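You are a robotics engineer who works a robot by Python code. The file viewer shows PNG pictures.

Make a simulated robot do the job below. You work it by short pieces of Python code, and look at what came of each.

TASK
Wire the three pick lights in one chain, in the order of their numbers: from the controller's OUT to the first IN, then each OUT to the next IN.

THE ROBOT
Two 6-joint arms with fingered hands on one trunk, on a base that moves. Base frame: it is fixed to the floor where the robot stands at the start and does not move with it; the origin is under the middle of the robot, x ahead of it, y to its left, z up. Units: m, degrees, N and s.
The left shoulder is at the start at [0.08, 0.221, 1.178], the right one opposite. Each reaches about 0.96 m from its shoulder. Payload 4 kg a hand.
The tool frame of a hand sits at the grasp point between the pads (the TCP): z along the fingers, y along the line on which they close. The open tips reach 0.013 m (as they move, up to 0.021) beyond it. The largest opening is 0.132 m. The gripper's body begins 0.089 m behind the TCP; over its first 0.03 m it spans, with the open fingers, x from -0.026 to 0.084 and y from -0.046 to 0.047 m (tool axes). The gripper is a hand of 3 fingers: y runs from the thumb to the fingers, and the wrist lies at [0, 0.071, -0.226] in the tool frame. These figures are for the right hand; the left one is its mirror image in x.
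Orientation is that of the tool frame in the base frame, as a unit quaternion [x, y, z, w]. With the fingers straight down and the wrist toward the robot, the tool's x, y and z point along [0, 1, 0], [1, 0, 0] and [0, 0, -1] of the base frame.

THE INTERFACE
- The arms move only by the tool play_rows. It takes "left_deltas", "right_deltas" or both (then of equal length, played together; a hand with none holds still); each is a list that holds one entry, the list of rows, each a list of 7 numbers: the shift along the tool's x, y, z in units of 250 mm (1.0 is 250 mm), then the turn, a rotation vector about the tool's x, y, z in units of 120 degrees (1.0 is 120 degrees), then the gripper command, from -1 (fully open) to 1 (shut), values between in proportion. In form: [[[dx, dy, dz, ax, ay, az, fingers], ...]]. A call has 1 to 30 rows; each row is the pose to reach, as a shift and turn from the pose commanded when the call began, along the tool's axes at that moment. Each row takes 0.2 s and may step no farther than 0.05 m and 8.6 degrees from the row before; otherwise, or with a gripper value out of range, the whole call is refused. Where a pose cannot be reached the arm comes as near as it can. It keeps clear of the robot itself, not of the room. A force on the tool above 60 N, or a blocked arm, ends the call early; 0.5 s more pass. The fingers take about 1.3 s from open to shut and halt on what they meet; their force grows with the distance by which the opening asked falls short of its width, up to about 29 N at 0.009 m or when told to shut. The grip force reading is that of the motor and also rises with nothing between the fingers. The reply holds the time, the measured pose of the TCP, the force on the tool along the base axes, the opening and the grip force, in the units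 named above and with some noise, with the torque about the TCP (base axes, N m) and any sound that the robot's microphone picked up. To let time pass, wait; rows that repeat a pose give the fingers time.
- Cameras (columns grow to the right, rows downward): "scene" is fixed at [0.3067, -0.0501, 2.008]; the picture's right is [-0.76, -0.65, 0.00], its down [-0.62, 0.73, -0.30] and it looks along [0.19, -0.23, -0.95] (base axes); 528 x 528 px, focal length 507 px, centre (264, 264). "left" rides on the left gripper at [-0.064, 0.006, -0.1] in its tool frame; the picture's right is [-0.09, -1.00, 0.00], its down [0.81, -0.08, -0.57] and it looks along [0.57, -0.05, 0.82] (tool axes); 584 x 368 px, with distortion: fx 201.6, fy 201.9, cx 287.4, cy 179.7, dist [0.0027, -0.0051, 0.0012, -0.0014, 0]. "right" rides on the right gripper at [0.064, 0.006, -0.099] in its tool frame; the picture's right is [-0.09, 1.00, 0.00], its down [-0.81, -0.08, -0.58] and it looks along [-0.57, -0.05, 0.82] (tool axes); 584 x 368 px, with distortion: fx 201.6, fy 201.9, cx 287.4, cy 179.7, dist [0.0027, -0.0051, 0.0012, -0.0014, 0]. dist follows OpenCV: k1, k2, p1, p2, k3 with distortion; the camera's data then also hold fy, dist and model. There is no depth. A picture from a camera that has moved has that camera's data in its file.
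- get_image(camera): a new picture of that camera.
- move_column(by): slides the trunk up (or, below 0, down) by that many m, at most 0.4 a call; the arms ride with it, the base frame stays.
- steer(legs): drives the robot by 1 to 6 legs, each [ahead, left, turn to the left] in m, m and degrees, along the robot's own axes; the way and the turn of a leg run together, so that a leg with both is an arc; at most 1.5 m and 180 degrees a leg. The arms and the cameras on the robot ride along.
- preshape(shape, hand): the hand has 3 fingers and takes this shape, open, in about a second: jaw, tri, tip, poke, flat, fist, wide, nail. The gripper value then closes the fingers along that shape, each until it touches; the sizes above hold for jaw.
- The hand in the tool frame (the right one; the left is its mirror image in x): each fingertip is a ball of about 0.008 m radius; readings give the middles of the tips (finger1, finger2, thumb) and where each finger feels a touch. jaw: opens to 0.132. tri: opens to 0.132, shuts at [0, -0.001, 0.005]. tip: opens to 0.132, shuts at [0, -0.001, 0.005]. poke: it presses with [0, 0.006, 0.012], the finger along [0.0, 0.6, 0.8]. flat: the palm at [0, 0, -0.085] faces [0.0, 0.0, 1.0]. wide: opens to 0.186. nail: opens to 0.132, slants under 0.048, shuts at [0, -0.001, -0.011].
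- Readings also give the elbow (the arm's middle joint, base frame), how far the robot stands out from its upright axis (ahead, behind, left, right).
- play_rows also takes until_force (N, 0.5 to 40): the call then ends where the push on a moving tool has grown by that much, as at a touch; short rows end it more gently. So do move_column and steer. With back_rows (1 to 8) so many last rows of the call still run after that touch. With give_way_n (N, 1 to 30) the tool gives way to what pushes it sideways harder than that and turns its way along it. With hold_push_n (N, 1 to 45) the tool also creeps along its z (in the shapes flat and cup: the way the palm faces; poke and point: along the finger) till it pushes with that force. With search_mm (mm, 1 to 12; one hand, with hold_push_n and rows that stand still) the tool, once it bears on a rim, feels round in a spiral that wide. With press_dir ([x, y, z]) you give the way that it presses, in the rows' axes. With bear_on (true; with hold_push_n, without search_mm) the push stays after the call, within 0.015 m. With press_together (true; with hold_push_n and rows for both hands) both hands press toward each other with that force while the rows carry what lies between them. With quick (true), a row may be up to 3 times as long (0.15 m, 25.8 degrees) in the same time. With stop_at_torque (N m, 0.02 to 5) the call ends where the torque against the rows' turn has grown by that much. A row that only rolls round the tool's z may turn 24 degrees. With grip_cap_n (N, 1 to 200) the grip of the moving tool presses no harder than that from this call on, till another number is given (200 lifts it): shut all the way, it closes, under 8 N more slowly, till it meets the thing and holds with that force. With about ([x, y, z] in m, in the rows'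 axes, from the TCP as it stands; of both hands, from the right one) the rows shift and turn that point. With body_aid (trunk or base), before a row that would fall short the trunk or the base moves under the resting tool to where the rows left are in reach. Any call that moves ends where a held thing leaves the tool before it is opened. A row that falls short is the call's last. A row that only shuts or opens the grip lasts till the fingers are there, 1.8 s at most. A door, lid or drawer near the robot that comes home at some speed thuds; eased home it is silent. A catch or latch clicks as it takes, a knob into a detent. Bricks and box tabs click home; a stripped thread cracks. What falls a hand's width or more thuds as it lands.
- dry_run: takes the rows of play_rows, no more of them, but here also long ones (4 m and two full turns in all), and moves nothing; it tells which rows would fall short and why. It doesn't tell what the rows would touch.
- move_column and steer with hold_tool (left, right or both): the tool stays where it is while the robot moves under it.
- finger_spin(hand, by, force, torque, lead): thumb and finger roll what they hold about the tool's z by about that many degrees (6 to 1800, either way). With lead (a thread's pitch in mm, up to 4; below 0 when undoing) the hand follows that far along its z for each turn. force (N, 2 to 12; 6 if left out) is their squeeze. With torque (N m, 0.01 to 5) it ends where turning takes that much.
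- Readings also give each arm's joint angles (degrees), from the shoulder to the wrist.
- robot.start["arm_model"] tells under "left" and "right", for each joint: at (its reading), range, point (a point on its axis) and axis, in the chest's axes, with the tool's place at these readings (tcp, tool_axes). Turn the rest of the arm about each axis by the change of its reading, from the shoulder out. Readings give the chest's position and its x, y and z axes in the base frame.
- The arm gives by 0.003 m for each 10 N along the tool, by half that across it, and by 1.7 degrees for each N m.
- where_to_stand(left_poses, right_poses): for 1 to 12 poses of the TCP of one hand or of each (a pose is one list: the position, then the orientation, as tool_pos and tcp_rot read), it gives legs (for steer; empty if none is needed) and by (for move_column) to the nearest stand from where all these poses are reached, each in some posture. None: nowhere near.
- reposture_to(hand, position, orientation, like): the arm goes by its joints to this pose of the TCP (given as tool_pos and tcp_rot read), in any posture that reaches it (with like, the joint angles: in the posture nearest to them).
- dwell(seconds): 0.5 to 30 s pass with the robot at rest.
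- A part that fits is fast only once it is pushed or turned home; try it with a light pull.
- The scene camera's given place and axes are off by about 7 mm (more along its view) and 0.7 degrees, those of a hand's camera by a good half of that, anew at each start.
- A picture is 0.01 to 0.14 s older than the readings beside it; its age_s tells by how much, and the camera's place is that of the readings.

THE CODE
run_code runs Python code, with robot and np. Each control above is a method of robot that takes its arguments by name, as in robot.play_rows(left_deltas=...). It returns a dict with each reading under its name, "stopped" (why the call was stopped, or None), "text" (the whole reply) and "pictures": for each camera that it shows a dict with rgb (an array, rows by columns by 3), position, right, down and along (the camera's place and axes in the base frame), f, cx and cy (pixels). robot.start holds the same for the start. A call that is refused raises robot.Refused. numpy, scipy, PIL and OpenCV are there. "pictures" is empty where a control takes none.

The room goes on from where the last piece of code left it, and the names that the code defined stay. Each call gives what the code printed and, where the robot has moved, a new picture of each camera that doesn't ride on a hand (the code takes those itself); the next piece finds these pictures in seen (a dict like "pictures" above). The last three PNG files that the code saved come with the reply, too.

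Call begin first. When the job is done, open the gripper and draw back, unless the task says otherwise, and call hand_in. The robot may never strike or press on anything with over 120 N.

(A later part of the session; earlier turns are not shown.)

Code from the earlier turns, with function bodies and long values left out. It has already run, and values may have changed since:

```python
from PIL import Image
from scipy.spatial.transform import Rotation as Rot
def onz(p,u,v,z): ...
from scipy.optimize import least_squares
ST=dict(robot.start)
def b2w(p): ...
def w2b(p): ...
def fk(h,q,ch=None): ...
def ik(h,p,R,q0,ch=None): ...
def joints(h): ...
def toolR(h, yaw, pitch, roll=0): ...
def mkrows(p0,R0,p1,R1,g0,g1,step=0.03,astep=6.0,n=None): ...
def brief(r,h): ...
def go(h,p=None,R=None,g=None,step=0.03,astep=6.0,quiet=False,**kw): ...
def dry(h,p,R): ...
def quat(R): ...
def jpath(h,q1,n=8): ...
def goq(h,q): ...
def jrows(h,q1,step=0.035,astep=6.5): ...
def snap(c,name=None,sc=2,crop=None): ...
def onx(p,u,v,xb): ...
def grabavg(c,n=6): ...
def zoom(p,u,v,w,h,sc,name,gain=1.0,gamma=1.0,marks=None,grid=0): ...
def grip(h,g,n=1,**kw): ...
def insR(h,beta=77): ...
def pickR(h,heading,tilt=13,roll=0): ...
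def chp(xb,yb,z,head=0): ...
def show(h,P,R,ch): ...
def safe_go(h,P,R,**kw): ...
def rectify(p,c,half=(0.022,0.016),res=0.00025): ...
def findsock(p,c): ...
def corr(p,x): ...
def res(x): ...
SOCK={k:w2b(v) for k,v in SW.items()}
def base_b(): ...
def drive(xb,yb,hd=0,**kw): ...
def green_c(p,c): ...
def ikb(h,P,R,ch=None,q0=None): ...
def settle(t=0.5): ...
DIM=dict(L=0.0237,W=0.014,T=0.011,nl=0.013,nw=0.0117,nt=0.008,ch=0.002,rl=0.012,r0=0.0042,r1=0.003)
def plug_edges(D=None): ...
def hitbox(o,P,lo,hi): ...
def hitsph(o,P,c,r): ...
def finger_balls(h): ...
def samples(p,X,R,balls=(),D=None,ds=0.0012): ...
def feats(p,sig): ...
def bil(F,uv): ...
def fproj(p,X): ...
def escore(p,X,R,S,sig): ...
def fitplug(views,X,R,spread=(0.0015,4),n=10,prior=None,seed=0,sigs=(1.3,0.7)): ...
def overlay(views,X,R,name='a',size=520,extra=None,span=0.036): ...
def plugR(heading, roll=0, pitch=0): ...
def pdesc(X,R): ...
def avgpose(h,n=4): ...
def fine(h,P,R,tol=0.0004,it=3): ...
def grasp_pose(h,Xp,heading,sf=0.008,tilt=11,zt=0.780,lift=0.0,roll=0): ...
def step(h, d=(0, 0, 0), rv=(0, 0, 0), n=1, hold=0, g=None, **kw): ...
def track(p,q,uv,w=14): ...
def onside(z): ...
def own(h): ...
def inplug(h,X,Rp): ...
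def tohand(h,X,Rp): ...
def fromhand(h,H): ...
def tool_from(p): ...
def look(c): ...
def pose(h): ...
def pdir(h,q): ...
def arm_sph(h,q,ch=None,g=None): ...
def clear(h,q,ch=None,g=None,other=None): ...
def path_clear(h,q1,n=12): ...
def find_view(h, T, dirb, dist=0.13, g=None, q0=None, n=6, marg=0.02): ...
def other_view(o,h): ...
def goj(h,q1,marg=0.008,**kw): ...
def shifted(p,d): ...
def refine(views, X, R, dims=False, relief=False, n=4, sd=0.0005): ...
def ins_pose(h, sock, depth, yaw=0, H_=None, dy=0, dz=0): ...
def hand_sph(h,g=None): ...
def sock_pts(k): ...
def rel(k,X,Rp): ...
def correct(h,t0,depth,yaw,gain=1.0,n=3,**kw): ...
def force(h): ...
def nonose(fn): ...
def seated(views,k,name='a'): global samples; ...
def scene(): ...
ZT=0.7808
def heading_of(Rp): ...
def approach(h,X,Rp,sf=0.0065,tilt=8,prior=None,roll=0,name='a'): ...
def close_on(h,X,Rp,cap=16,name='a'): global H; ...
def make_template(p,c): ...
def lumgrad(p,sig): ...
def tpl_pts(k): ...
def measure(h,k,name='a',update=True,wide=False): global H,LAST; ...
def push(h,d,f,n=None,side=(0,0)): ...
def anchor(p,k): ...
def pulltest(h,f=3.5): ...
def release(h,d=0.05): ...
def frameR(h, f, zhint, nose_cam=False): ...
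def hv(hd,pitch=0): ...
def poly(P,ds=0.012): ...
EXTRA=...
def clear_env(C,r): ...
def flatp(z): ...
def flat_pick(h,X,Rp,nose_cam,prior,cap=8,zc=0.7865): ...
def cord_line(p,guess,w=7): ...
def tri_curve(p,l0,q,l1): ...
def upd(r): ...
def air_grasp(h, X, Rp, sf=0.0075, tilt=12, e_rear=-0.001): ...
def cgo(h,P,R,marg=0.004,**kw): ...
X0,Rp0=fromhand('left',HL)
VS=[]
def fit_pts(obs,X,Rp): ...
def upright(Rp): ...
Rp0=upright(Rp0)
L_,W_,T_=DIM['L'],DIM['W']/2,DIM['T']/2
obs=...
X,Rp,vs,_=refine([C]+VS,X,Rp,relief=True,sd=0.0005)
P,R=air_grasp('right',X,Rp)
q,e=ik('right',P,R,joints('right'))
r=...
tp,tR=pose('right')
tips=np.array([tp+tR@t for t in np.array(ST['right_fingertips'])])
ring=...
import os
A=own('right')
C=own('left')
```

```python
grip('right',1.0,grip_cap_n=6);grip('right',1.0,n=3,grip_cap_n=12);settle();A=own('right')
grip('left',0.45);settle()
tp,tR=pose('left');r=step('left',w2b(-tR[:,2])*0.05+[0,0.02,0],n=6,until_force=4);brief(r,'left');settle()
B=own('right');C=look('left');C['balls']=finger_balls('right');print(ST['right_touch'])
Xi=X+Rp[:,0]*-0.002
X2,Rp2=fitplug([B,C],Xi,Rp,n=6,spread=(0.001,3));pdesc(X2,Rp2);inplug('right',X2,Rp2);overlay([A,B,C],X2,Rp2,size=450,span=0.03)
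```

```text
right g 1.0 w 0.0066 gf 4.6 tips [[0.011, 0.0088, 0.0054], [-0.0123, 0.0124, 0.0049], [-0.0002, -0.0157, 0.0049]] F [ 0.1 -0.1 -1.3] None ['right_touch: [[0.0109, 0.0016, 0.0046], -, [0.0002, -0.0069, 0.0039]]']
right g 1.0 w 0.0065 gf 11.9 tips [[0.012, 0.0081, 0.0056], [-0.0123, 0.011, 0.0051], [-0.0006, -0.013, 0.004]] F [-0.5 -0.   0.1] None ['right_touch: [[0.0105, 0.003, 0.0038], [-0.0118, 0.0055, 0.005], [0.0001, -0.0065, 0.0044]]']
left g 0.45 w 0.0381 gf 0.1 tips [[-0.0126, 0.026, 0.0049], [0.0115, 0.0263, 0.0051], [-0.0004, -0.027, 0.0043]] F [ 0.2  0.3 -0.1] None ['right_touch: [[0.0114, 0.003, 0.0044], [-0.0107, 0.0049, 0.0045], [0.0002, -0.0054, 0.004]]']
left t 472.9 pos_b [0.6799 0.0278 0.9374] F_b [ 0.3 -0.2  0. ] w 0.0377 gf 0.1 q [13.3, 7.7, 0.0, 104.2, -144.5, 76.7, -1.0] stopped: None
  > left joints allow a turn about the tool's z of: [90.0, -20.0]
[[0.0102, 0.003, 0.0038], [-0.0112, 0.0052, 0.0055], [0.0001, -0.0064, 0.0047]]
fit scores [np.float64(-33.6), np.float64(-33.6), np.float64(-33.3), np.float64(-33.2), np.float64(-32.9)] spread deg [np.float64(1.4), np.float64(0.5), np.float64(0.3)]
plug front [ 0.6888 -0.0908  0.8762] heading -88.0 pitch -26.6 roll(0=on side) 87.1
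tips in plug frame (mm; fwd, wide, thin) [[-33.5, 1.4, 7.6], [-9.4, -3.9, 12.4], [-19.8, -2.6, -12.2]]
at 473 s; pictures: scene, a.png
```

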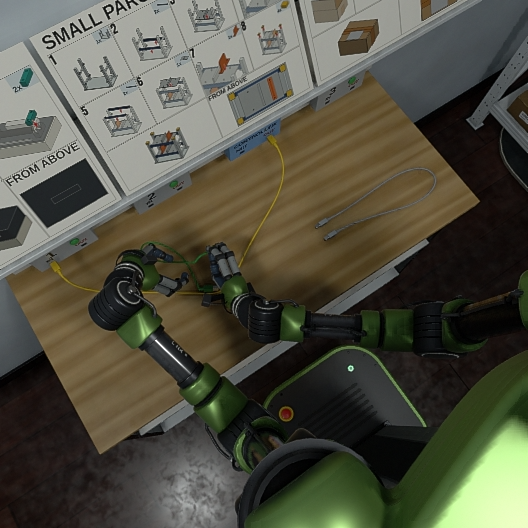

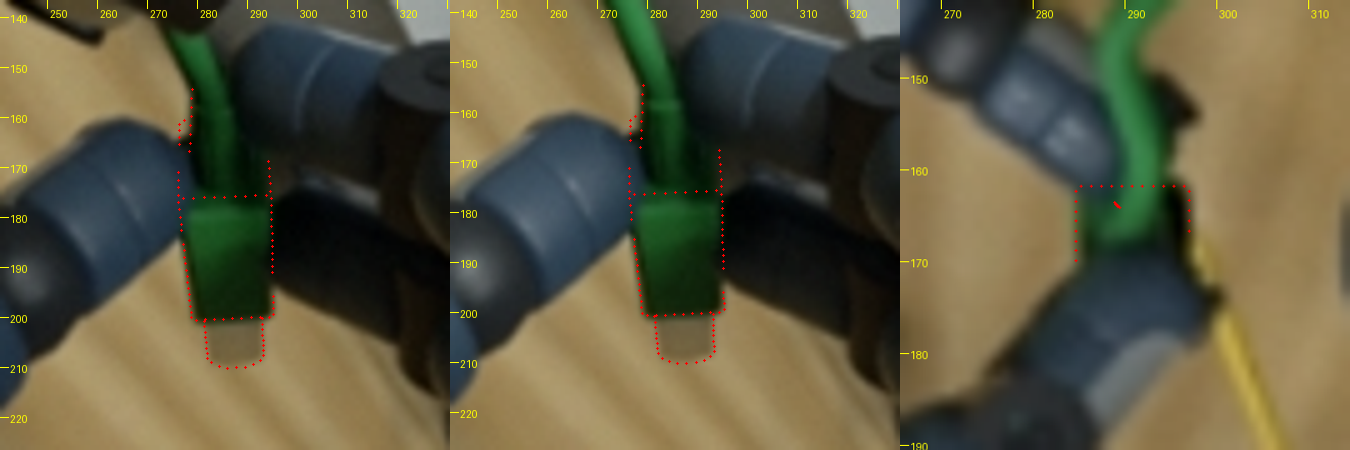

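```python
H=(B['tR'].T@(X2-B['tp']),B['tR'].T@Rp2)
step('left',(-0.07,0.10,0.04),n=5)
drive(0.125,0.0,hold_tool='right')
print(joints('right'))
q1,e=ikb('right',(0.70,0.0,0.90),pickR('right',-45,12,90)@Rot.from_euler('z',0,degrees=True).as_matrix(),None,[-25,0,0,85,10,-45,0]);print(q1.round(0),e,pdir('right',q1))
jpath('right',q1,4);print(path_clear('right',q1))
```

```text
base (array([0.1237, 0.0001]), 0.14999999999999858) None stands out [0.574, 0.29, 0.482, 0.318] chest z 1.4039
[-29.9 -12.8   0.  100.6 -18.4 -43.4  57.2]
[-18.  -9.   0.  95.  18. -39. -24.] 4.4704465441713266e-15 (array([ 0.7, -0. ,  0.9]), array([ 0.69, -0.72, -0.05]))
  tcp [ 0.68 -0.07  0.89] wrist [ 0.46 -0.07  0.98] elbow [ 0.17 -0.25  1.03]
  tcp [ 0.69 -0.05  0.89] wrist [ 0.47 -0.09  0.98] elbow [ 0.17 -0.24  1.03]
  tcp [ 0.7  -0.03  0.89] wrist [ 0.49 -0.1   0.97] elbow [ 0.18 -0.24  1.03]
  tcp [ 0.7  -0.01  0.89] wrist [ 0.5  -0.11  0.97] elbow [ 0.18 -0.23  1.03]
  tcp [ 0.7 -0.   0.9] wrist [ 0.51 -0.12  0.97] elbow [ 0.19 -0.23  1.03]
[0.0496 0.253 ]
at 479 s; pictures: scene
```

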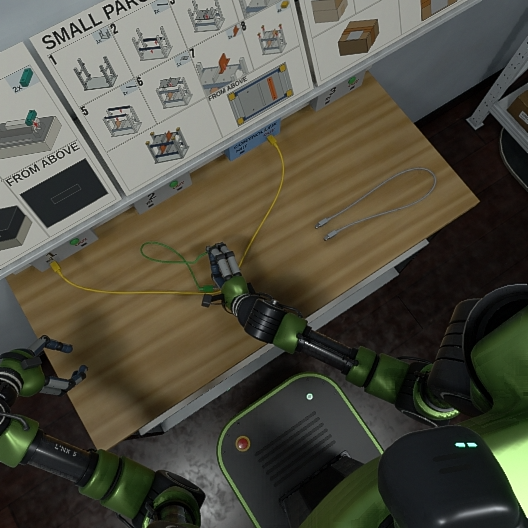

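```python
goj('right',q1,step=0.02,astep=4)
r=upd(robot.move_column(by=-0.12,hold_tool='both'))
drive(0.13,0.13,hold_tool='right')
P,R=ins_pose('right','1out',-0.06,dy=-0.10,dz=0.015);q2,e=ik('right',P,R,[0,20,0,70,45,-80,-80]);print(q2.round(0),e)
r=goj('right',q2,step=0.02,astep=4)
P,R=ins_pose('right','1out',-0.03)
if r: r=cgo('right',P,R,step=0.012,astep=3,until_force=6)
Pf,Rf=ins_pose('right','1out',0.0125);qf,e=ik('right',Pf,Rf,joints('right'));print('final',qf.round(0),e,w2b(fk('right',qf)[2][5]),clear('right',qf))
settle();A=own('right');overlay([A],*fromhand('right',H),size=450,span=0.05)
```

```text
right t 482.0 pos_b [ 0.6986 -0.0009  0.8999] F_b [-0.3  1.2 -0.3] w 0.0065 gf 11.6 q [-17.8, -9.3, 0.0, 96.0, 18.1, -38.9, -23.7] stopped: None
  > right joints allow a turn about the tool's z of: [170.0, -140.0]
base (array([0.1319, 0.1247]), 0.25) None stands out [0.591, 0.29, 0.478, 0.314] chest z 1.2855
[  8.  21.   0.  81.  50. -92. -81.] 1.2531388508546582e-10
right t 490.5 pos_b [0.7657 0.0646 0.9112] F_b [-0.1 -0.8 -0.9] w 0.0065 gf 12.2 q [7.9, 20.2, 0.0, 82.0, 50.5, -93.1, -80.5] stopped: None
  > right joints allow a turn about the tool's z of: [40.0, -80.0]
right t 495.2 pos_b [0.7947 0.1636 0.8936] F_b [ 0.2  0.1 -0.4] w 0.0065 gf 12.1 q [-3.2, 24.4, 0.0, 72.8, 48.5, -81.6, -77.2] stopped: None
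  > right joints allow a turn about the tool's z of: [90.0, -80.0]
final [ -3.  33.   0.  59.  49. -78. -82.] 6.72792484276855e-10 [ 0.7918 -0.057   0.9629] (np.float64(0.0013729313266600627), np.float64(0.3031859660438983))
at 496 s; pictures: scene, a.png
```

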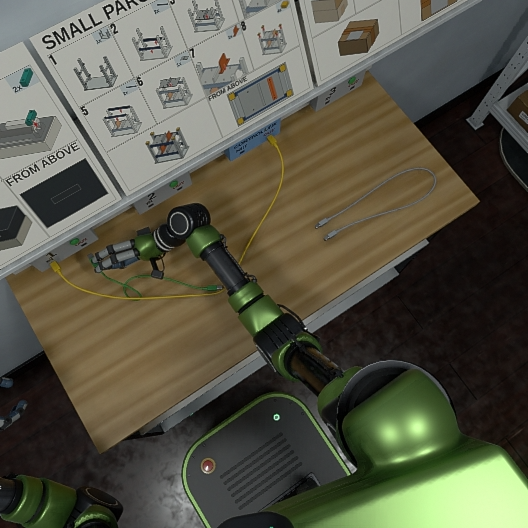

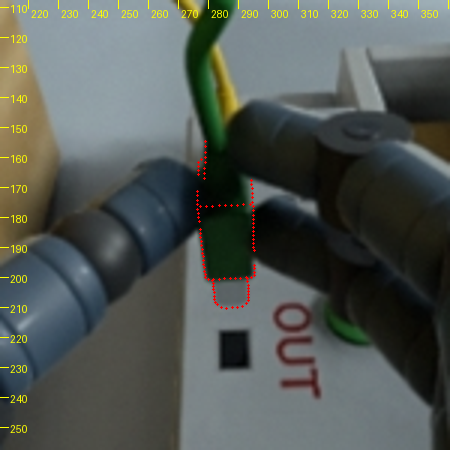

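```python
grip('left',0.7)
qv=find_view('left',SOCK['1out']+[-0.015,0,0],(-0.35,0.45,0.85),0.13,n=10)
p,Rr,_=fk('left',qv);print(w2b(p).round(3),w2b(Rr[:,2]).round(2));jpath('left',qv,4)
```

```text
left g 0.7 w 0.0171 gf 0.1 tips [[-0.0119, 0.0116, 0.0029], [0.0125, 0.013, 0.0031], [-0.0003, -0.0109, 0.0016]] F [-0.2  0.1  0.6] None ['right_touch: [[0.0111, 0.0032, 0.0037], [-0.0117, 0.0053, 0.0048], [-0.0001, -0.0061, 0.0035]]']
view [  -8.   19.    0.  109. -157.   94.  -75.] cost 1.06 cam rel [-0.07   0.083  0.138] clear [0.023 0.03 ] path [0.023 0.03 ]
[0.767 0.265 0.914] [ 0.44  0.21 -0.87]
  tcp [0.61 0.43 0.98] wrist [0.55 0.55 1.17] elbow [0.33 0.42 0.94]
  tcp [0.65 0.4  0.95] wrist [0.59 0.49 1.16] elbow [0.35 0.4  0.94]
  tcp [0.69 0.37 0.93] wrist [0.62 0.43 1.15] elbow [0.36 0.38 0.94]
  tcp [0.73 0.33 0.92] wrist [0.65 0.36 1.13] elbow [0.36 0.35 0.94]
  tcp [0.77 0.27 0.91] wrist [0.66 0.29 1.12] elbow [0.37 0.33 0.94]
at 497 s; pictures: scene
```

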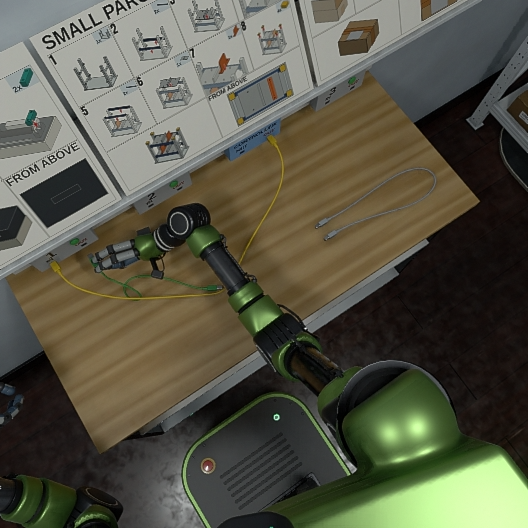

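```python
goj('left',qv)
ANC={'left':np.zeros(3),'right':np.zeros(3)}
P,R=ins_pose('right','1out',-0.012);go('right',P,R,step=0.005,until_force=4)
t0=measure('right','1out',wide=True);inplug('right',*LAST[1:])
```

```text
left t 501.9 pos_b [0.7655 0.2652 0.9145] F_b [0.  0.3 0.5] w 0.0202 gf 0.0 q [-8.7, 17.9, 0.0, 110.6, -157.0, 94.0, -74.9] stopped: None
  > left joints allow a turn about the tool's z of: [30.0, -20.0]
right t 503.3 pos_b [0.8163 0.1653 0.8963] F_b [-0.4  0.5 -0.8] w 0.0065 gf 12.4 q [-3.3, 28.1, 0.0, 67.4, 48.7, -80.4, -78.5] stopped: None
  > right joints allow a turn about the tool's z of: [70.0, -80.0]
  anchor right [-0.4 -0.6  1.8] score 59
  anchor left [-0.5 -0.  -0.8] score 134
by own camera:  tip-socket mm (depth,left,up) [-10.12   0.29   2.72] yaw 0.0 pitch -0.2 roll -0.0
fit scores [np.float64(-70.5), np.float64(-70.2), np.float64(-70.2), np.float64(-70.2), np.float64(-70.1)] spread deg [np.float64(0.3), np.float64(0.2), np.float64(0.4)]
refine -67.1 view shifts px [-0.1  0. ] 
by both:  tip-socket mm (depth,left,up) [-8.49  1.71  2.04] yaw 2.3 pitch -0.3 roll -5.3
tips in plug frame (mm; fwd, wide, thin) [[-34.7, 1.9, 6.6], [-10.8, -4.8, 10.8], [-21.7, -1.2, -13.9]]
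at 504 s; pictures: scene, a.png
```

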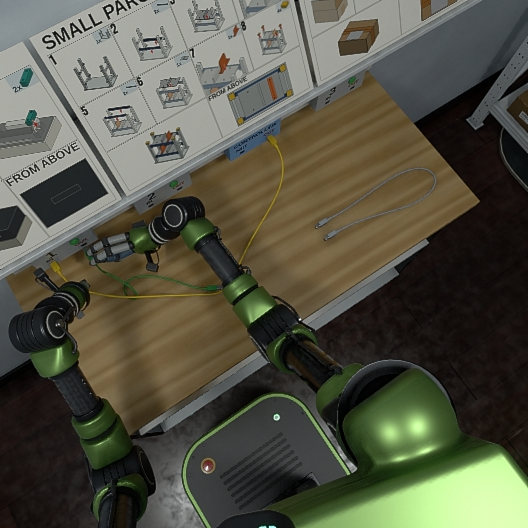

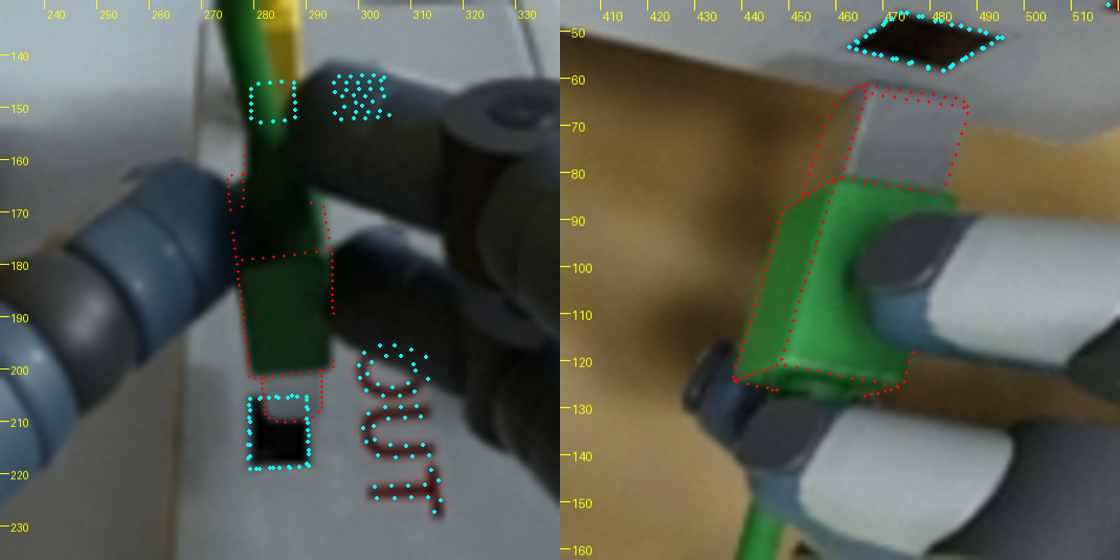

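```python
correct('right',t0,-0.0035,0.0,n=4,gain=0.9)
t0=measure('right','1out');print(clear('right',joints('right')))
```

```text
anchor right [-0.2  0.4  1.8] score 36
  anchor left [-0.8  0.  -0.5] score 128
by own camera:  tip-socket mm (depth,left,up) [-4.43 -1.38 -0.4 ] yaw 0.6 pitch 0.4 roll -0.3
fit scores [np.float64(-74.5), np.float64(-74.5), np.float64(-74.2)] spread deg [np.float64(0.1), np.float64(0.0)]
refine -70.9 view shifts px [-0.  -0.1] 
by both:  tip-socket mm (depth,left,up) [-3.22 -0.26  0.54] yaw 1.3 pitch 2.2 roll 0.8
(np.float64(0.021965126615189463), np.float64(0.04767607027982725))
at 505 s; pictures: scene, a.png
```

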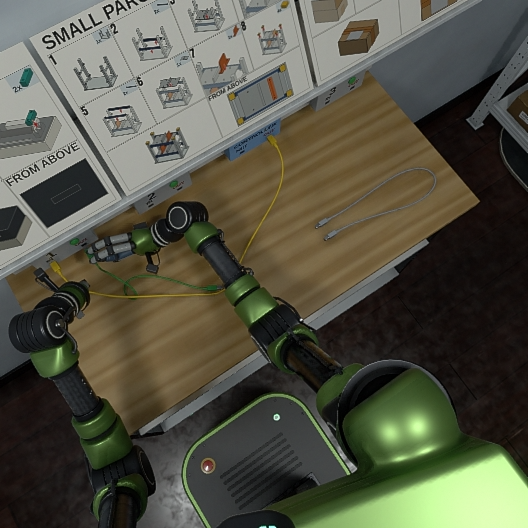

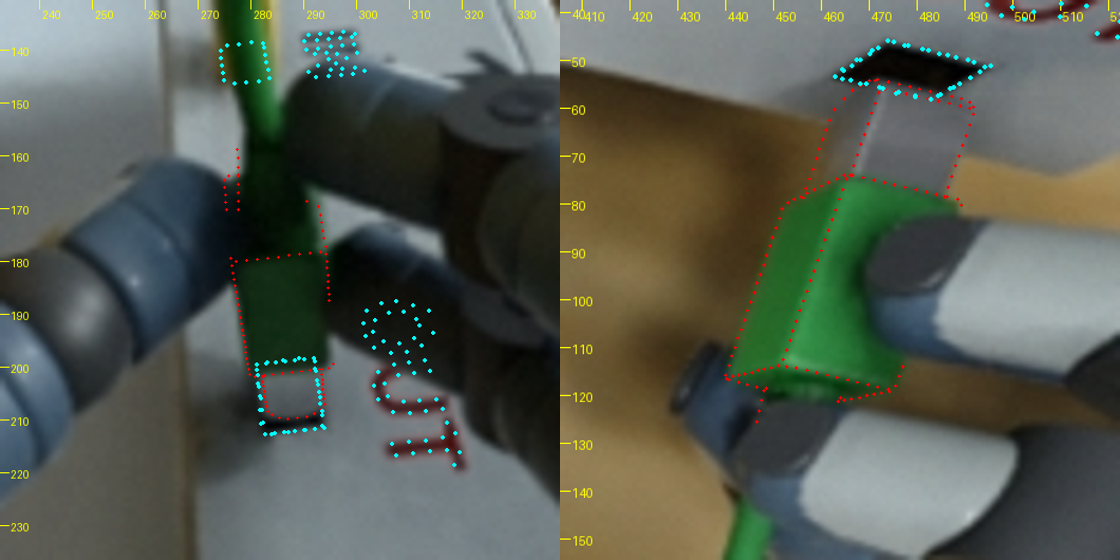

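```python
push('right',0.009,3,side=(0.0002,-0.0003))
t0=measure('right','1out',update=False);print(force('right'))
```

```text
right t 508.0 pos_b [0.827  0.1635 0.8942] F_b [ 0.7 -0.9  0.4] w 0.0065 gf 12.1 q [-2.8, 29.1, 0.0, 62.0, 54.2, -76.0, -81.7] stopped: stopped in row 9 (right hand): the force on the tool changed by as much as was asked; the commanded pose now lies on the row's line, as far along as the tool got
  > right joints allow a turn about the tool's z of: [50.0, -70.0] | stopped in row 9 (right hand): the force on the tool changed by as much as was asked; the commanded pose now lies on the row's line, as far along as the tool got
  moved [7.  1.1 1.5] touch [[0.0106, 0.0026, 0.0041], [-0.0114, 0.0046, 0.0047], [0.0001, -0.0059, 0.0032]]
  anchor right [-0.4 -0.1  0.8] score 33
  anchor left [-0.6 -0.  -0.8] score 115
by own camera:  tip-socket mm (depth,left,up) [3.53 0.33 0.97] yaw 1.3 pitch 2.3 roll 0.8
fit scores [np.float64(-69.8), np.float64(-69.7), np.float64(-69.6)] spread deg [np.float64(0.6), np.float64(0.8)]
refine -62.3 view shifts px [ 0. -0.] 
by both:  tip-socket mm (depth,left,up) [ 2.95  0.06 -0.62] yaw 1.2 pitch -0.6 roll -1.1
[0.1 0.2 1. ]
at 509 s; pictures: scene, a.png
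```

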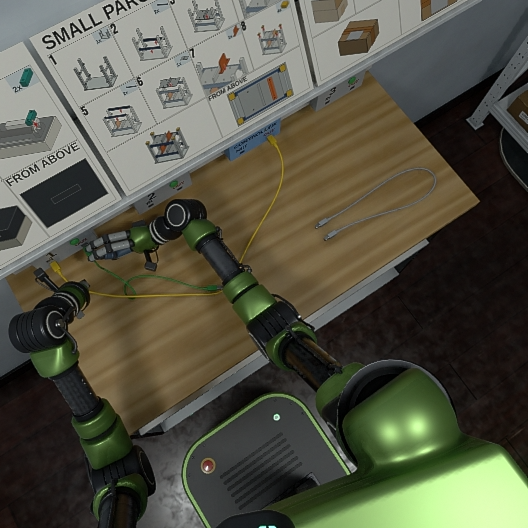

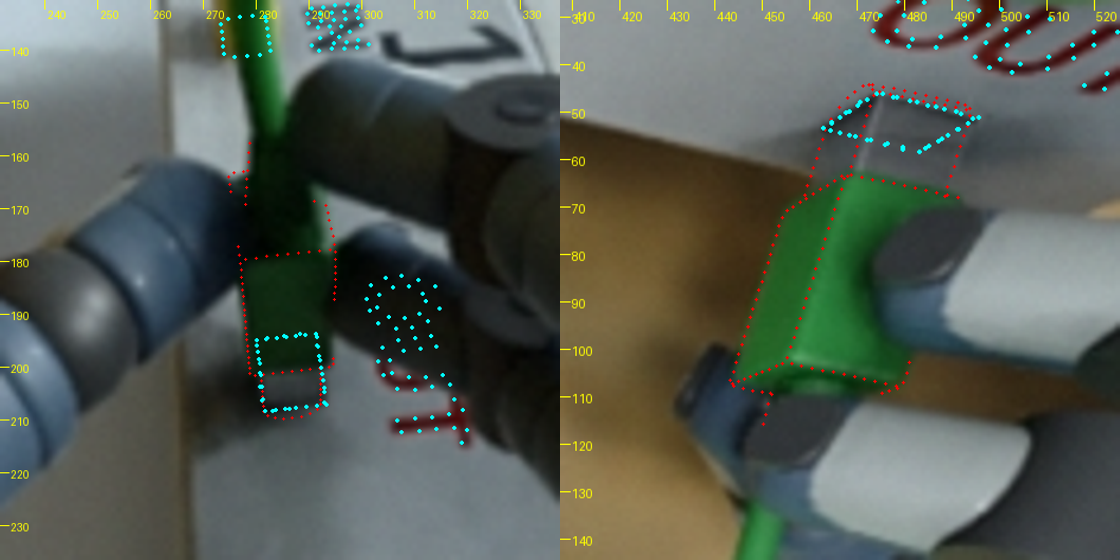

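```python
grip('right',1.0,n=2,grip_cap_n=16)
r=push('right',0.013,11)
t0=measure('right','1out',update=False);print(force('right'))
```

```text
right g 1.0 w 0.0065 gf 15.8 tips [[0.0123, 0.0082, 0.0059], [-0.0115, 0.0095, 0.0053], [-0.0002, -0.0126, 0.0027]] F [ 1.1  1.1 -0.6] None ['right_touch: [[0.0113, 0.0031, 0.0041], [-0.0104, 0.0049, 0.0056], [0.0002, -0.0067, 0.0038]]']
right t 512.2 pos_b [0.8328 0.1646 0.8931] F_b [-3.9 -0.7  0.5] w 0.0066 gf 16.4 q [-2.8, 30.2, 0.0, 60.0, 54.4, -75.5, -82.4] stopped: stopped in row 11 (right hand): the force on the tool changed by as much as was asked; the commanded pose now lies on the row's line, as far along as the tool got
  > right joints allow a turn about the tool's z of: [50.0, -70.0] | stopped in row 11 (right hand): the force on the tool changed by as much as was asked; the commanded pose now lies on the row's line, as far along as the tool got
  moved [ 5.9  1.  -0.8] touch [[0.0111, 0.0038, 0.0038], [-0.0104, 0.0043, 0.0048], [0.0, -0.0057, 0.0037]]
  anchor right [-1.  -0.   1.4] score 27
  anchor left [-0.5 -0.2 -1. ] score 114
by own camera:  tip-socket mm (depth,left,up) [8.79 1.35 0.9 ] yaw 1.4 pitch 2.2 roll 0.8
fit scores [np.float64(-63.2), np.float64(-63.0), np.float64(-63.0)] spread deg [np.float64(0.1), np.float64(0.1)]
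refine -60.3 view shifts px [ 0.1 -0.1] 
by both:  tip-socket mm (depth,left,up) [7.68 0.75 0.09] yaw 1.9 pitch 0.8 roll -0.8
[-4.1  0.  -1.5]
at 513 s; pictures: scene, a.png
```

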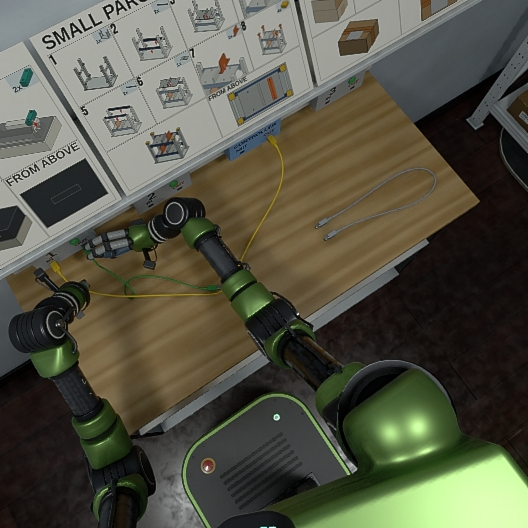

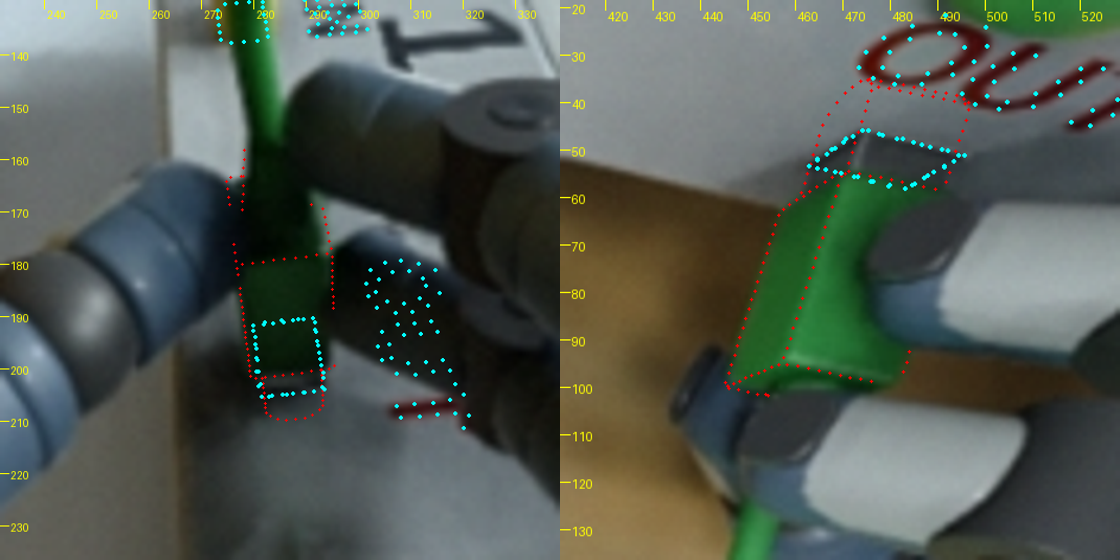

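```python
r=push('right',0.009,13,side=(-0.0004,0))
t0=measure('right','1out',update=False);print(force('right'))
```

```text
right t 515.4 pos_b [0.8374 0.1643 0.893 ] F_b [-12.7  -0.7   0.7] w 0.0066 gf 16.2 q [-2.7, 31.9, 0.0, 57.1, 54.7, -75.2, -83.7] stopped: None
  > right joints allow a turn about the tool's z of: [40.0, -70.0] | heard: snap
  moved [ 4.6 -0.1 -0.5] touch [[0.01, 0.003, 0.0041], [-0.0114, 0.005, 0.0051], [-0.0002, -0.0058, 0.0037]]
  anchor right [-0.5  0.   1.4] score 20
  anchor left [-0.8 -1.4  0.2] score 108
by own camera:  tip-socket mm (depth,left,up) [13.86  1.57  0.37] yaw 1.7 pitch 2.2 roll 0.9
fit scores [np.float64(-60.0), np.float64(-60.0), np.float64(-59.5)] spread deg [np.float64(0.2), np.float64(1.0)]
refine -56.4 view shifts px [ 0.1 -0.1] 
by both:  tip-socket mm (depth,left,up) [12.29 -0.1   0.49] yaw 0.3 pitch 1.9 roll -2.3
[-13.4  -0.8   0.6]
at 516 s; pictures: scene, a.png
```

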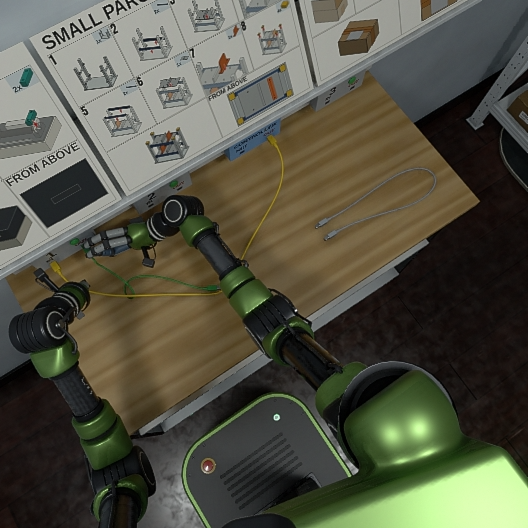

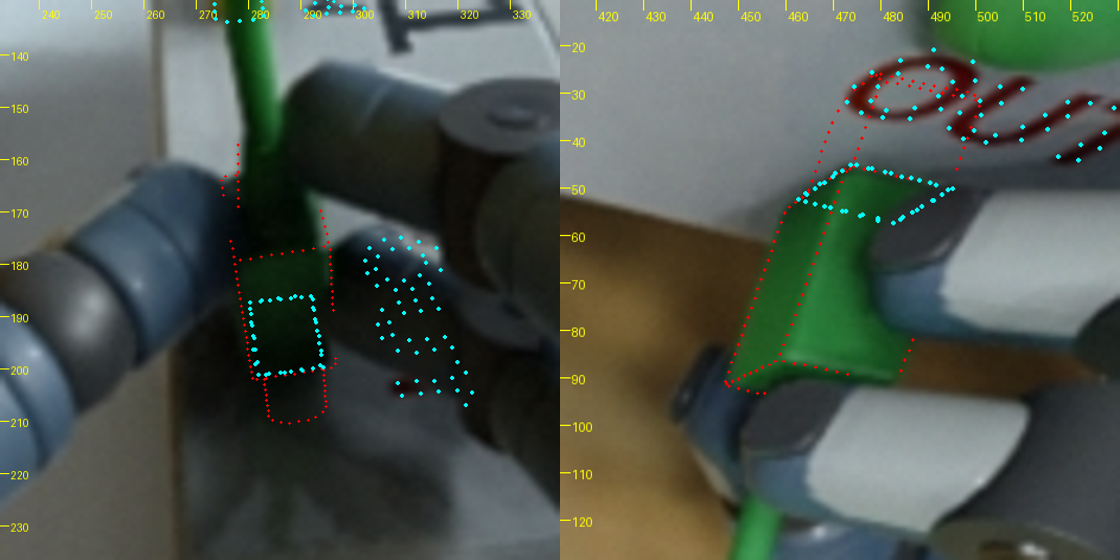

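```python
def release(h,d=0.05,g=0.7):
    grip(h,g);step(h,(-0.003,0,0))
    tp,tR=pose(h);v=w2b(-tR[:,2])*d+[-0.008,0,0];r=step(h,v,n=6,until_force=6);brief(r,h);settle()
pulltest('right',3.0);release('right')
V=anchor(look('left'),'1out');A=anchor(look('right'),'1out');seated([V,A],'1out')
step('left',(-0.10,0.08,0.06),n=6)
step('right',(-0.04,-0.10,0.08),n=6)
r=upd(robot.move_column(by=0.14,hold_tool='both'))
goj('right',[30,-10,0,118,58,-78,45])
S1=scene();zoom(S1,165,265,260,150,5,'b',gain=1.3,grid=20)
```

```text
pull (N, mm): [(-11.0, 0.0), (-10.2, 0.5), (-6.2, 0.1), (-3.7, -0.1), (-3.0, 0.2), (-0.3, 0.0), (1.3, -0.2), (4.6, -0.8)]
rest [ 1.8 -0.3  0.6]
right g 0.7 w 0.0215 gf 0.0 tips [[0.0123, 0.0178, 0.0052], [-0.0122, 0.0179, 0.0056], [-0.0003, -0.0194, 0.0037]] F [-0.3 -0.2  0. ] None []
right t 529.2 pos_b [0.8113 0.1164 0.8896] F_b [0.5 0.2 0.8] w 0.0211 gf 0.1 q [2.3, 26.2, 0.0, 65.9, 54.8, -80.6, -83.9] stopped: None
  > right joints allow a turn about the tool's z of: [60.0, -70.0]
  anchor left [ 0.1 -0.1  0.2] score 108
  anchor right [ 1.  -1.5  1.1] score 32
fit scores [np.float64(-80.6), np.float64(-80.6), np.float64(-80.6), np.float64(-76.2)] spread deg [np.float64(0.0), np.float64(0.1), np.float64(2.7)]
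refine -80.6 view shifts px [ 0.1 -0. ] 
  tip-socket mm (depth,left,up) [12.35  0.67 -0.07] yaw 2.2 pitch -0.3 roll 2.0
right t 540.5 pos_b [ 0.6793 -0.2037  0.9981] F_b [ 0.3  0.8 -0.2] w 0.0211 gf 0.0 q [30.4, -10.3, 0.0, 118.6, 58.1, -78.4, 44.9] stopped: None
  > right joints allow a turn about the tool's z of: [90.0, -240.0]
b origin 35 190 scale 5
at 541 s; pictures: scene, a.png, b.png
```

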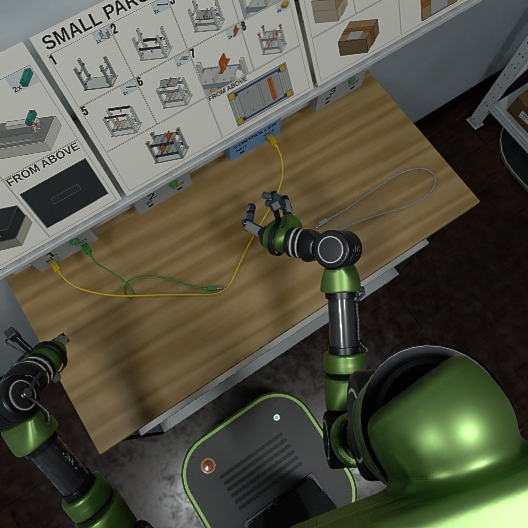

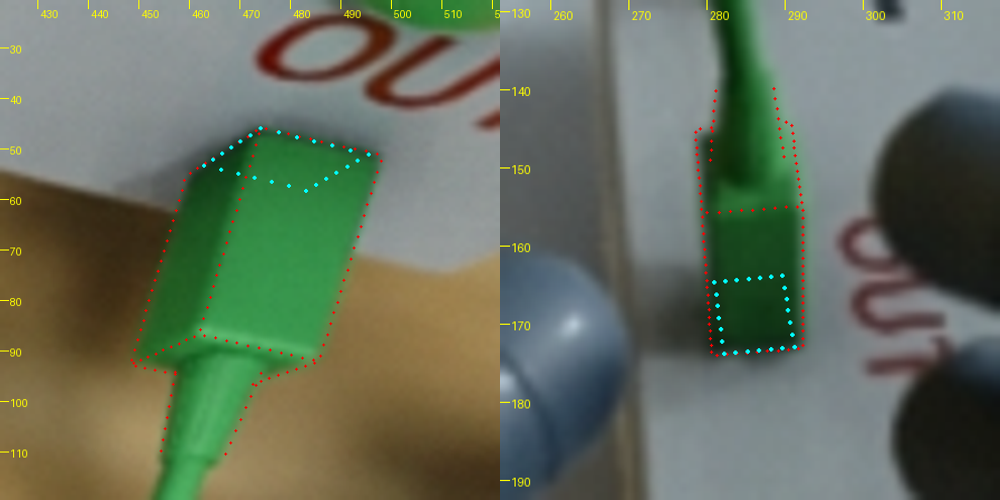

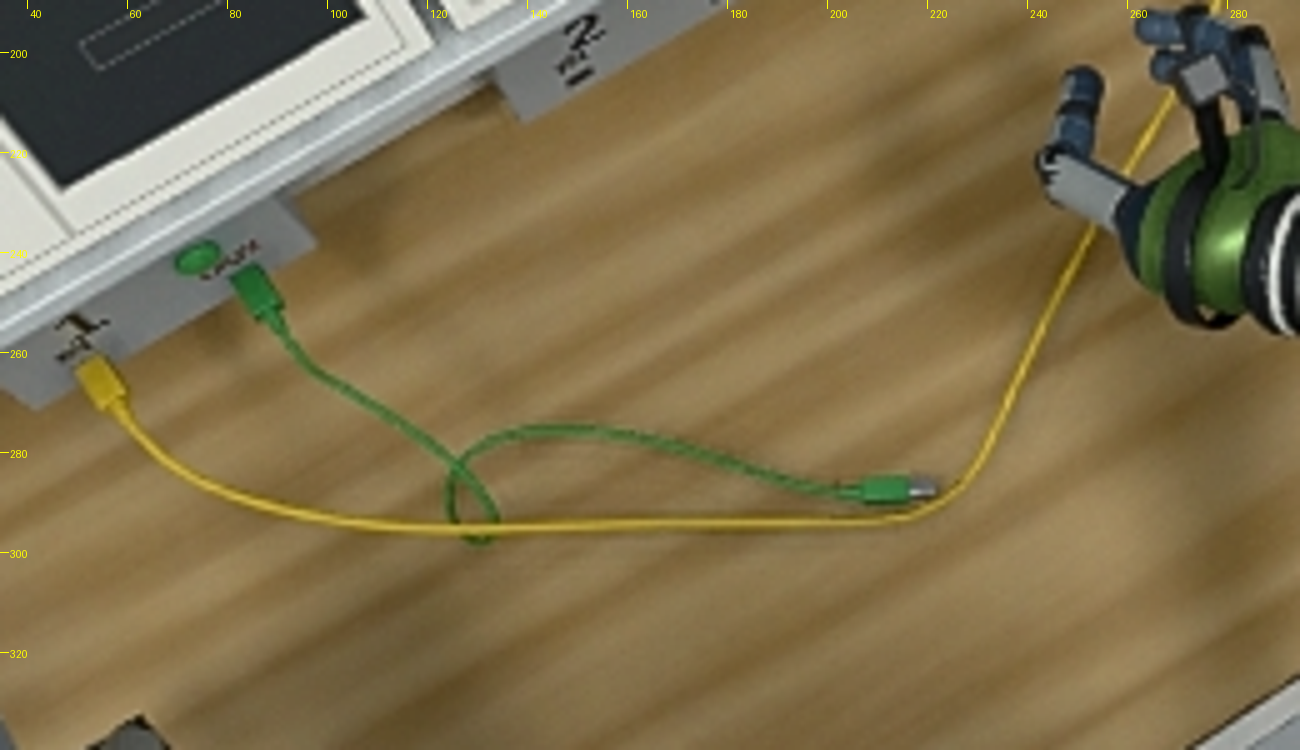

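```python
EXTRA=np.r_[EXTRA,poly([(0.86,0.171,0.894),(0.82,0.171,0.893),(0.77,0.16,0.87),(0.72,0.12,0.82)])]
a=w2b(onz(S1,35+908/5,190+489/5,0.788));print(a)
goj('left',[20,-3,0,112,-143,85,-35.])
drive(0.125,-0.17)
grip('left',0.55)
cgo('left',b2w(a+[0.012,0.022,0.07]),pickR('left',-122,8));settle();A=own('left')
cgo('left',b2w(a+[-0.006,0.028,0.055]),pickR('left',-122,8,14));settle();B=own('left')
zoom(A,292,150,400,300,2,'left')
best=None
for roll in(0,40,-40,90):
    X,Rp=fitplug([A,B],b2w(a),plugR(-122,roll),n=3,prior=lambda a,b:((a[2]-0.788)/0.002)**2+(np.degrees(np.arcsin(b[2,0]))/3)**2);pdesc(X,Rp)
    sc=sum(escore(p,X,Rp,samples(p,X,Rp,p['balls']),0.7) for p in(A,B))
    if best is None or sc>best[0]: best=(sc,X,Rp)
_,X,Rp=best;pdesc(X,Rp);overlay([A,B],X,Rp,size=500,span=0.035)
```

```text
[ 0.6298 -0.0383  0.788 ]
left t 543.2 pos_b [0.591  0.3923 0.9063] F_b [-0.4  0.8  0.1] w 0.0202 gf 0.0 q [20.2, -3.2, 0.0, 112.4, -142.8, 85.3, -34.9] stopped: None
  > left joints allow a turn about the tool's z of: [50.0, -30.0]
base (array([ 0.1257, -0.1615]), 0.4499999999999993) None stands out [0.568, 0.29, 0.405, 0.445] chest z 1.4229
left g 0.55 w 0.0294 gf 0.0 tips [[-0.0123, 0.0229, 0.0048], [0.0115, 0.0228, 0.0048], [0.0002, -0.024, 0.0037]] F [-0.4 -0.   0.5] None []
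left t 547.8 pos_b [ 0.6405 -0.0176  0.858 ] F_b [-0.2  0.9  1.2] w 0.0299 gf 0.0 q [-2.3, 1.5, 0.0, 100.6, -153.6, 70.5, -29.3] stopped: None
  > left joints allow a turn about the tool's z of: [80.0, -10.0]
left t 550.0 pos_b [ 0.624  -0.009   0.8419] F_b [ 0.6 -0.7  0.6] w 0.0299 gf 0.1 q [3.4, -8.0, 0.0, 103.7, -138.6, 57.7, -44.3] stopped: None
  > left joints allow a turn about the tool's z of: [90.0, -20.0]
left origin 92 0 scale 2
fit scores [np.float64(-79.1), np.float64(-79.1), np.float64(-78.9)] spread deg [np.float64(0.0), np.float64(1.2)]
plug front [ 0.6307 -0.0394  0.7866] heading -120.7 pitch 2.0 roll(0=on side) 0.2
fit scores [np.float64(-83.5), np.float64(-74.0), np.float64(-74.0)] spread deg [np.float64(72.5), np.float64(73.5)]
plug front [ 0.6309 -0.0398  0.7864] heading -120.3 pitch 1.7 roll(0=on side) 4.3
fit scores [np.float64(-79.0), np.float64(-79.0), np.float64(-79.0)] spread deg [np.float64(1.4), np.float64(1.2)]
plug front [ 0.6305 -0.0399  0.7863] heading -120.6 pitch 0.9 roll(0=on side) 0.6
fit scores [np.float64(-71.2), np.float64(-70.4), np.float64(-70.2)] spread deg [np.float64(1.0), np.float64(1.5)]
plug front [ 0.63   -0.0386  0.7891] heading -120.8 pitch 2.4 roll(0=on side) -77.0
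plug front [ 0.6307 -0.0394  0.7866] heading -120.7 pitch 2.0 roll(0=on side) 0.2
at 550 s; pictures: scene, left.png, a.png
```

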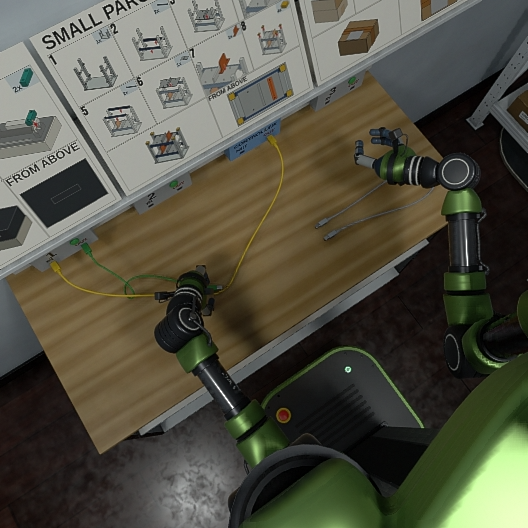

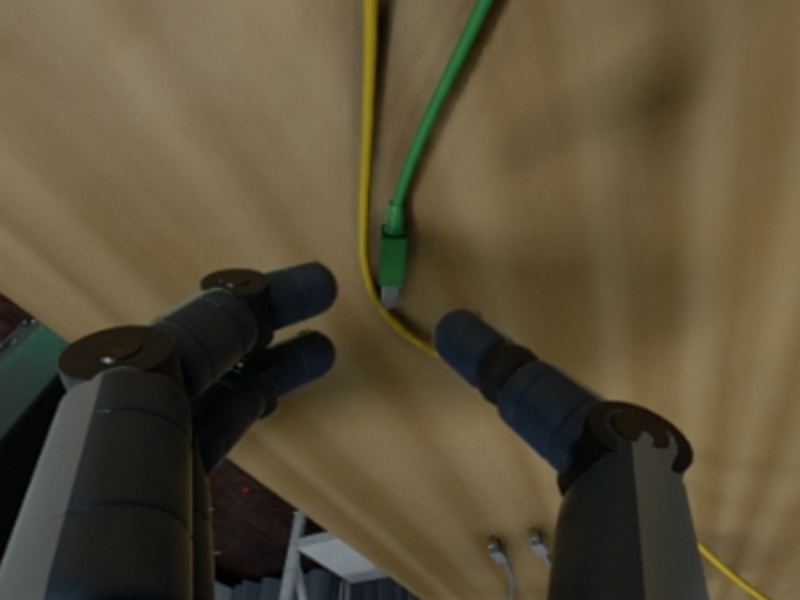

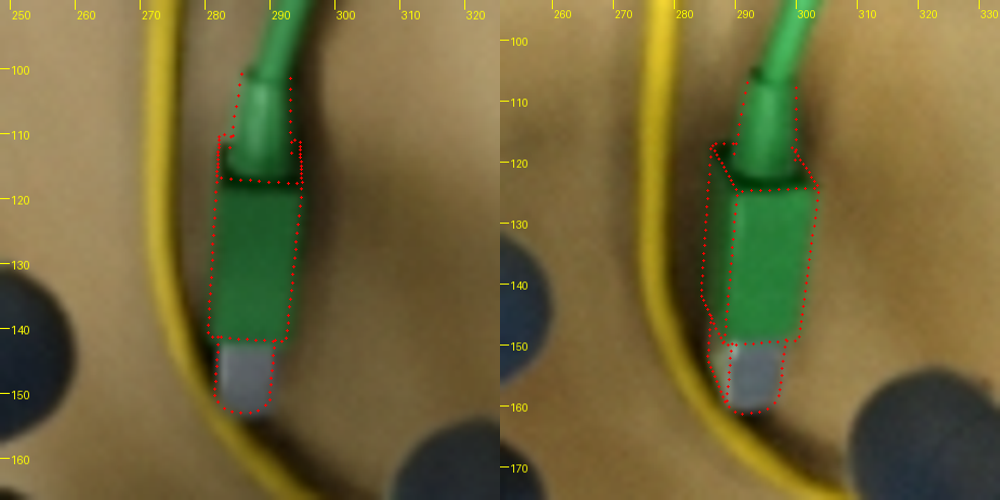

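```python
Xg2,Rg2=fitplug([A,B],X,plugR(-120.6),n=2,prior=onside(0.7878));pdesc(Xg2,Rg2)
P,R=grasp_pose('right',Xg2,-120.6,0.0075,6,ZT);Pb=w2b(P)
for yb,cz in[(0.1,1.48),(0.1,1.51),(0.18,1.48),(0.18,1.51),(0.0,1.48)]:
    ch=chp(0.13,yb,cz);q=[0,30,0,40,20,-100,20];out=[]
    for d,ro in[((0,0,0),0),((0,0,0.025),0),((0,0,0.05),15),((0,0,0.08),45),((0.03,-0.02,0.11),90)]:
        q,e=ikb('right',Pb+d,pickR('right',-120.6,6,ro),ch,q);out.append((q.round(0).astype(int).tolist(),round(float(e),3)))
    print(yb,cz,out)
```

```text
fit scores [np.float64(-77.7), np.float64(-77.6)] spread deg [np.float64(0.5)]
plug front [ 0.6307 -0.039   0.7877] heading -120.5 pitch 0.4 roll(0=on side) -0.0
0.1 1.48 [([-9, 26, 0, 46, 22, -106, 42], 0.0), ([-9, 24, 0, 54, 22, -112, 44], 0.0), ([-14, 14, 0, 75, 15, -110, 50], 0.0), ([-26, 2, 0, 91, -7, -94, 61], 0.0), ([-37, 0, 0, 74, -53, -68, 92], 0.0)]
0.1 1.51 [([-9, 31, 0, 31, 21, -98, 38], 0.0), ([-9, 27, 0, 44, 21, -105, 41], 0.0), ([-14, 15, 0, 68, 14, -104, 49], 0.0), ([-26, 2, 0, 85, -6, -89, 61], 0.0), ([-37, 2, 0, 66, -55, -64, 97], 0.0)]
0.18 1.48 [([0, 25, 0, 48, 16, -110, 34], 0.0), ([0, 23, 0, 55, 17, -115, 35], 0.002), ([-4, 12, 0, 77, 11, -113, 40], 0.0), ([-15, -3, 0, 95, -7, -93, 49], 0.0), ([-25, -7, 0, 81, -52, -59, 84], 0.0)]
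0.18 1.51 [([0, 29, 0, 36, 16, -102, 31], 0.0), ([0, 25, 0, 47, 16, -109, 33], 0.0), ([-4, 13, 0, 71, 11, -107, 39], 0.0), ([-15, -2, 0, 90, -7, -88, 50], 0.0), ([-25, -5, 0, 74, -55, -56, 89], 0.0)]
0.0 1.48 [([-20, 34, 0, 32, 27, -97, 49], 0.0), ([-20, 30, 0, 44, 27, -104, 52], 0.0), ([-25, 20, 0, 66, 18, -104, 60], 0.0), ([-38, 10, 0, 80, -6, -93, 72], 0.0), ([-48, 11, 0, 60, -52, -74, 101], 0.0)]
at 550 s; pictures: none, as the robot has not moved
```

```python
step('left',(-0.04,0.05,0.05),n=4)
r=upd(robot.move_column(by=1.51-ST['chest position'][2]))
drive(0.13,0.10)
grip('right',0.47)
q1,e=ikb('right',Pb+[0,0,0.075],pickR('right',-120.6,6,35),None,[-20,5,0,80,0,-95,55]);print(q1.round(0),e);jpath('right',q1,4)
r=goj('right',q1)
q2,e=ikb('right',Pb+[0,0,0.03],pickR('right',-120.6,6,0),None,q1)
if r: r=goj('right',q2,step=0.015,astep=4)
settle();A=own('right');X,Rp=fitplug([A],Xg2,Rg2,n=4,spread=(0.001,2),prior=onside(0.7878));pdesc(X,Rp);overlay([A],X,Rp,size=450,span=0.045)
```

```text
base (array([0.1294, 0.0936]), 0.75) None stands out [0.569, 0.29, 0.357, 0.442] chest z 1.5095
right g 0.47 w 0.0357 gf 0.1 tips [[0.0119, 0.0253, 0.0053], [-0.0116, 0.0247, 0.005], [0.0003, -0.0279, 0.0032]] F [0.8 0.  0.5] None []
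[-22.   5.   0.  84.   1. -96.  57.] 1.3897443251075416e-08
  tcp [ 0.68 -0.23  1.09] wrist [ 0.48 -0.28  1.21] elbow [ 0.19 -0.11  1.13]
  tcp [ 0.69 -0.17  1.  ] wrist [ 0.54 -0.22  1.18] elbow [ 0.21 -0.12  1.13]
  tcp [ 0.68 -0.11  0.94] wrist [ 0.58 -0.15  1.15] elbow [ 0.23 -0.13  1.13]
  tcp [ 0.66 -0.06  0.89] wrist [ 0.6  -0.06  1.12] elbow [ 0.26 -0.12  1.14]
  tcp [ 0.64 -0.02  0.87] wrist [0.59 0.03 1.09] elbow [ 0.28 -0.1   1.14]
right t 559.5 pos_b [ 0.6414 -0.0217  0.8702] F_b [-0.2  0.9 -0.3] w 0.0356 gf 0.1 q [-22.3, 4.5, 0.0, 84.7, 1.4, -95.9, 57.1] stopped: None
  > right joints allow a turn about the tool's z of: [100.0, -240.0]
right t 561.8 pos_b [ 0.6414 -0.0227  0.8239] F_b [-0.6  0.7  0.5] w 0.0356 gf 0.1 q [-9.5, 24.1, 0.0, 49.6, 22.2, -107.4, 43.3] stopped: None
  > right joints allow a turn about the tool's z of: [120.0, -220.0]
fit scores [np.float64(-41.2), np.float64(-41.2), np.float64(-41.2), np.float64(-41.2)] spread deg [np.float64(0.1), np.float64(0.1), np.float64(0.1)]
plug front [ 0.6297 -0.0389  0.7878] heading -120.3 pitch -0.1 roll(0=on side) 0.1
at 562 s; pictures: scene, a.png
```

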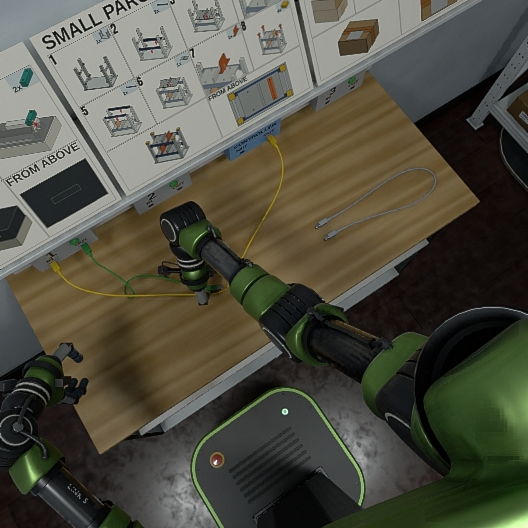

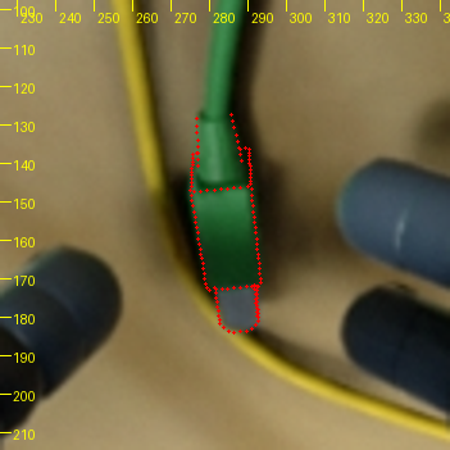

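```python
X,Rp=approach('right',X,Rp,sf=0.0075,tilt=6.5)
```

```text
fit scores [np.float64(-43.8), np.float64(-43.8), np.float64(-43.8)] spread deg [np.float64(0.1), np.float64(0.0)]
plug front [ 0.6298 -0.0381  0.7878] heading -120.0 pitch -0.1 roll(0=on side) 0.2
stopped in row 6 (right hand): the force on the tool changed by as much as was asked; the commanded pose now lies on the row's line, as far along as the tool got [[0.0161, 0.0248, 0.014], None, None] [-0.2 -0.4  1.6]
fit scores [np.float64(-43.6), np.float64(-43.6), np.float64(-43.6)] spread deg [np.float64(0.0), np.float64(0.1)]
plug front [ 0.6306 -0.0364  0.7878] heading -120.0 pitch -0.3 roll(0=on side) 0.2
tips in plug frame (mm; fwd, wide, thin) [[-31.1, 0.6, -25.8], [-7.8, 3.6, -25.3], [-19.6, 4.0, 27.3]]
at 567 s; pictures: scene, a.png
```

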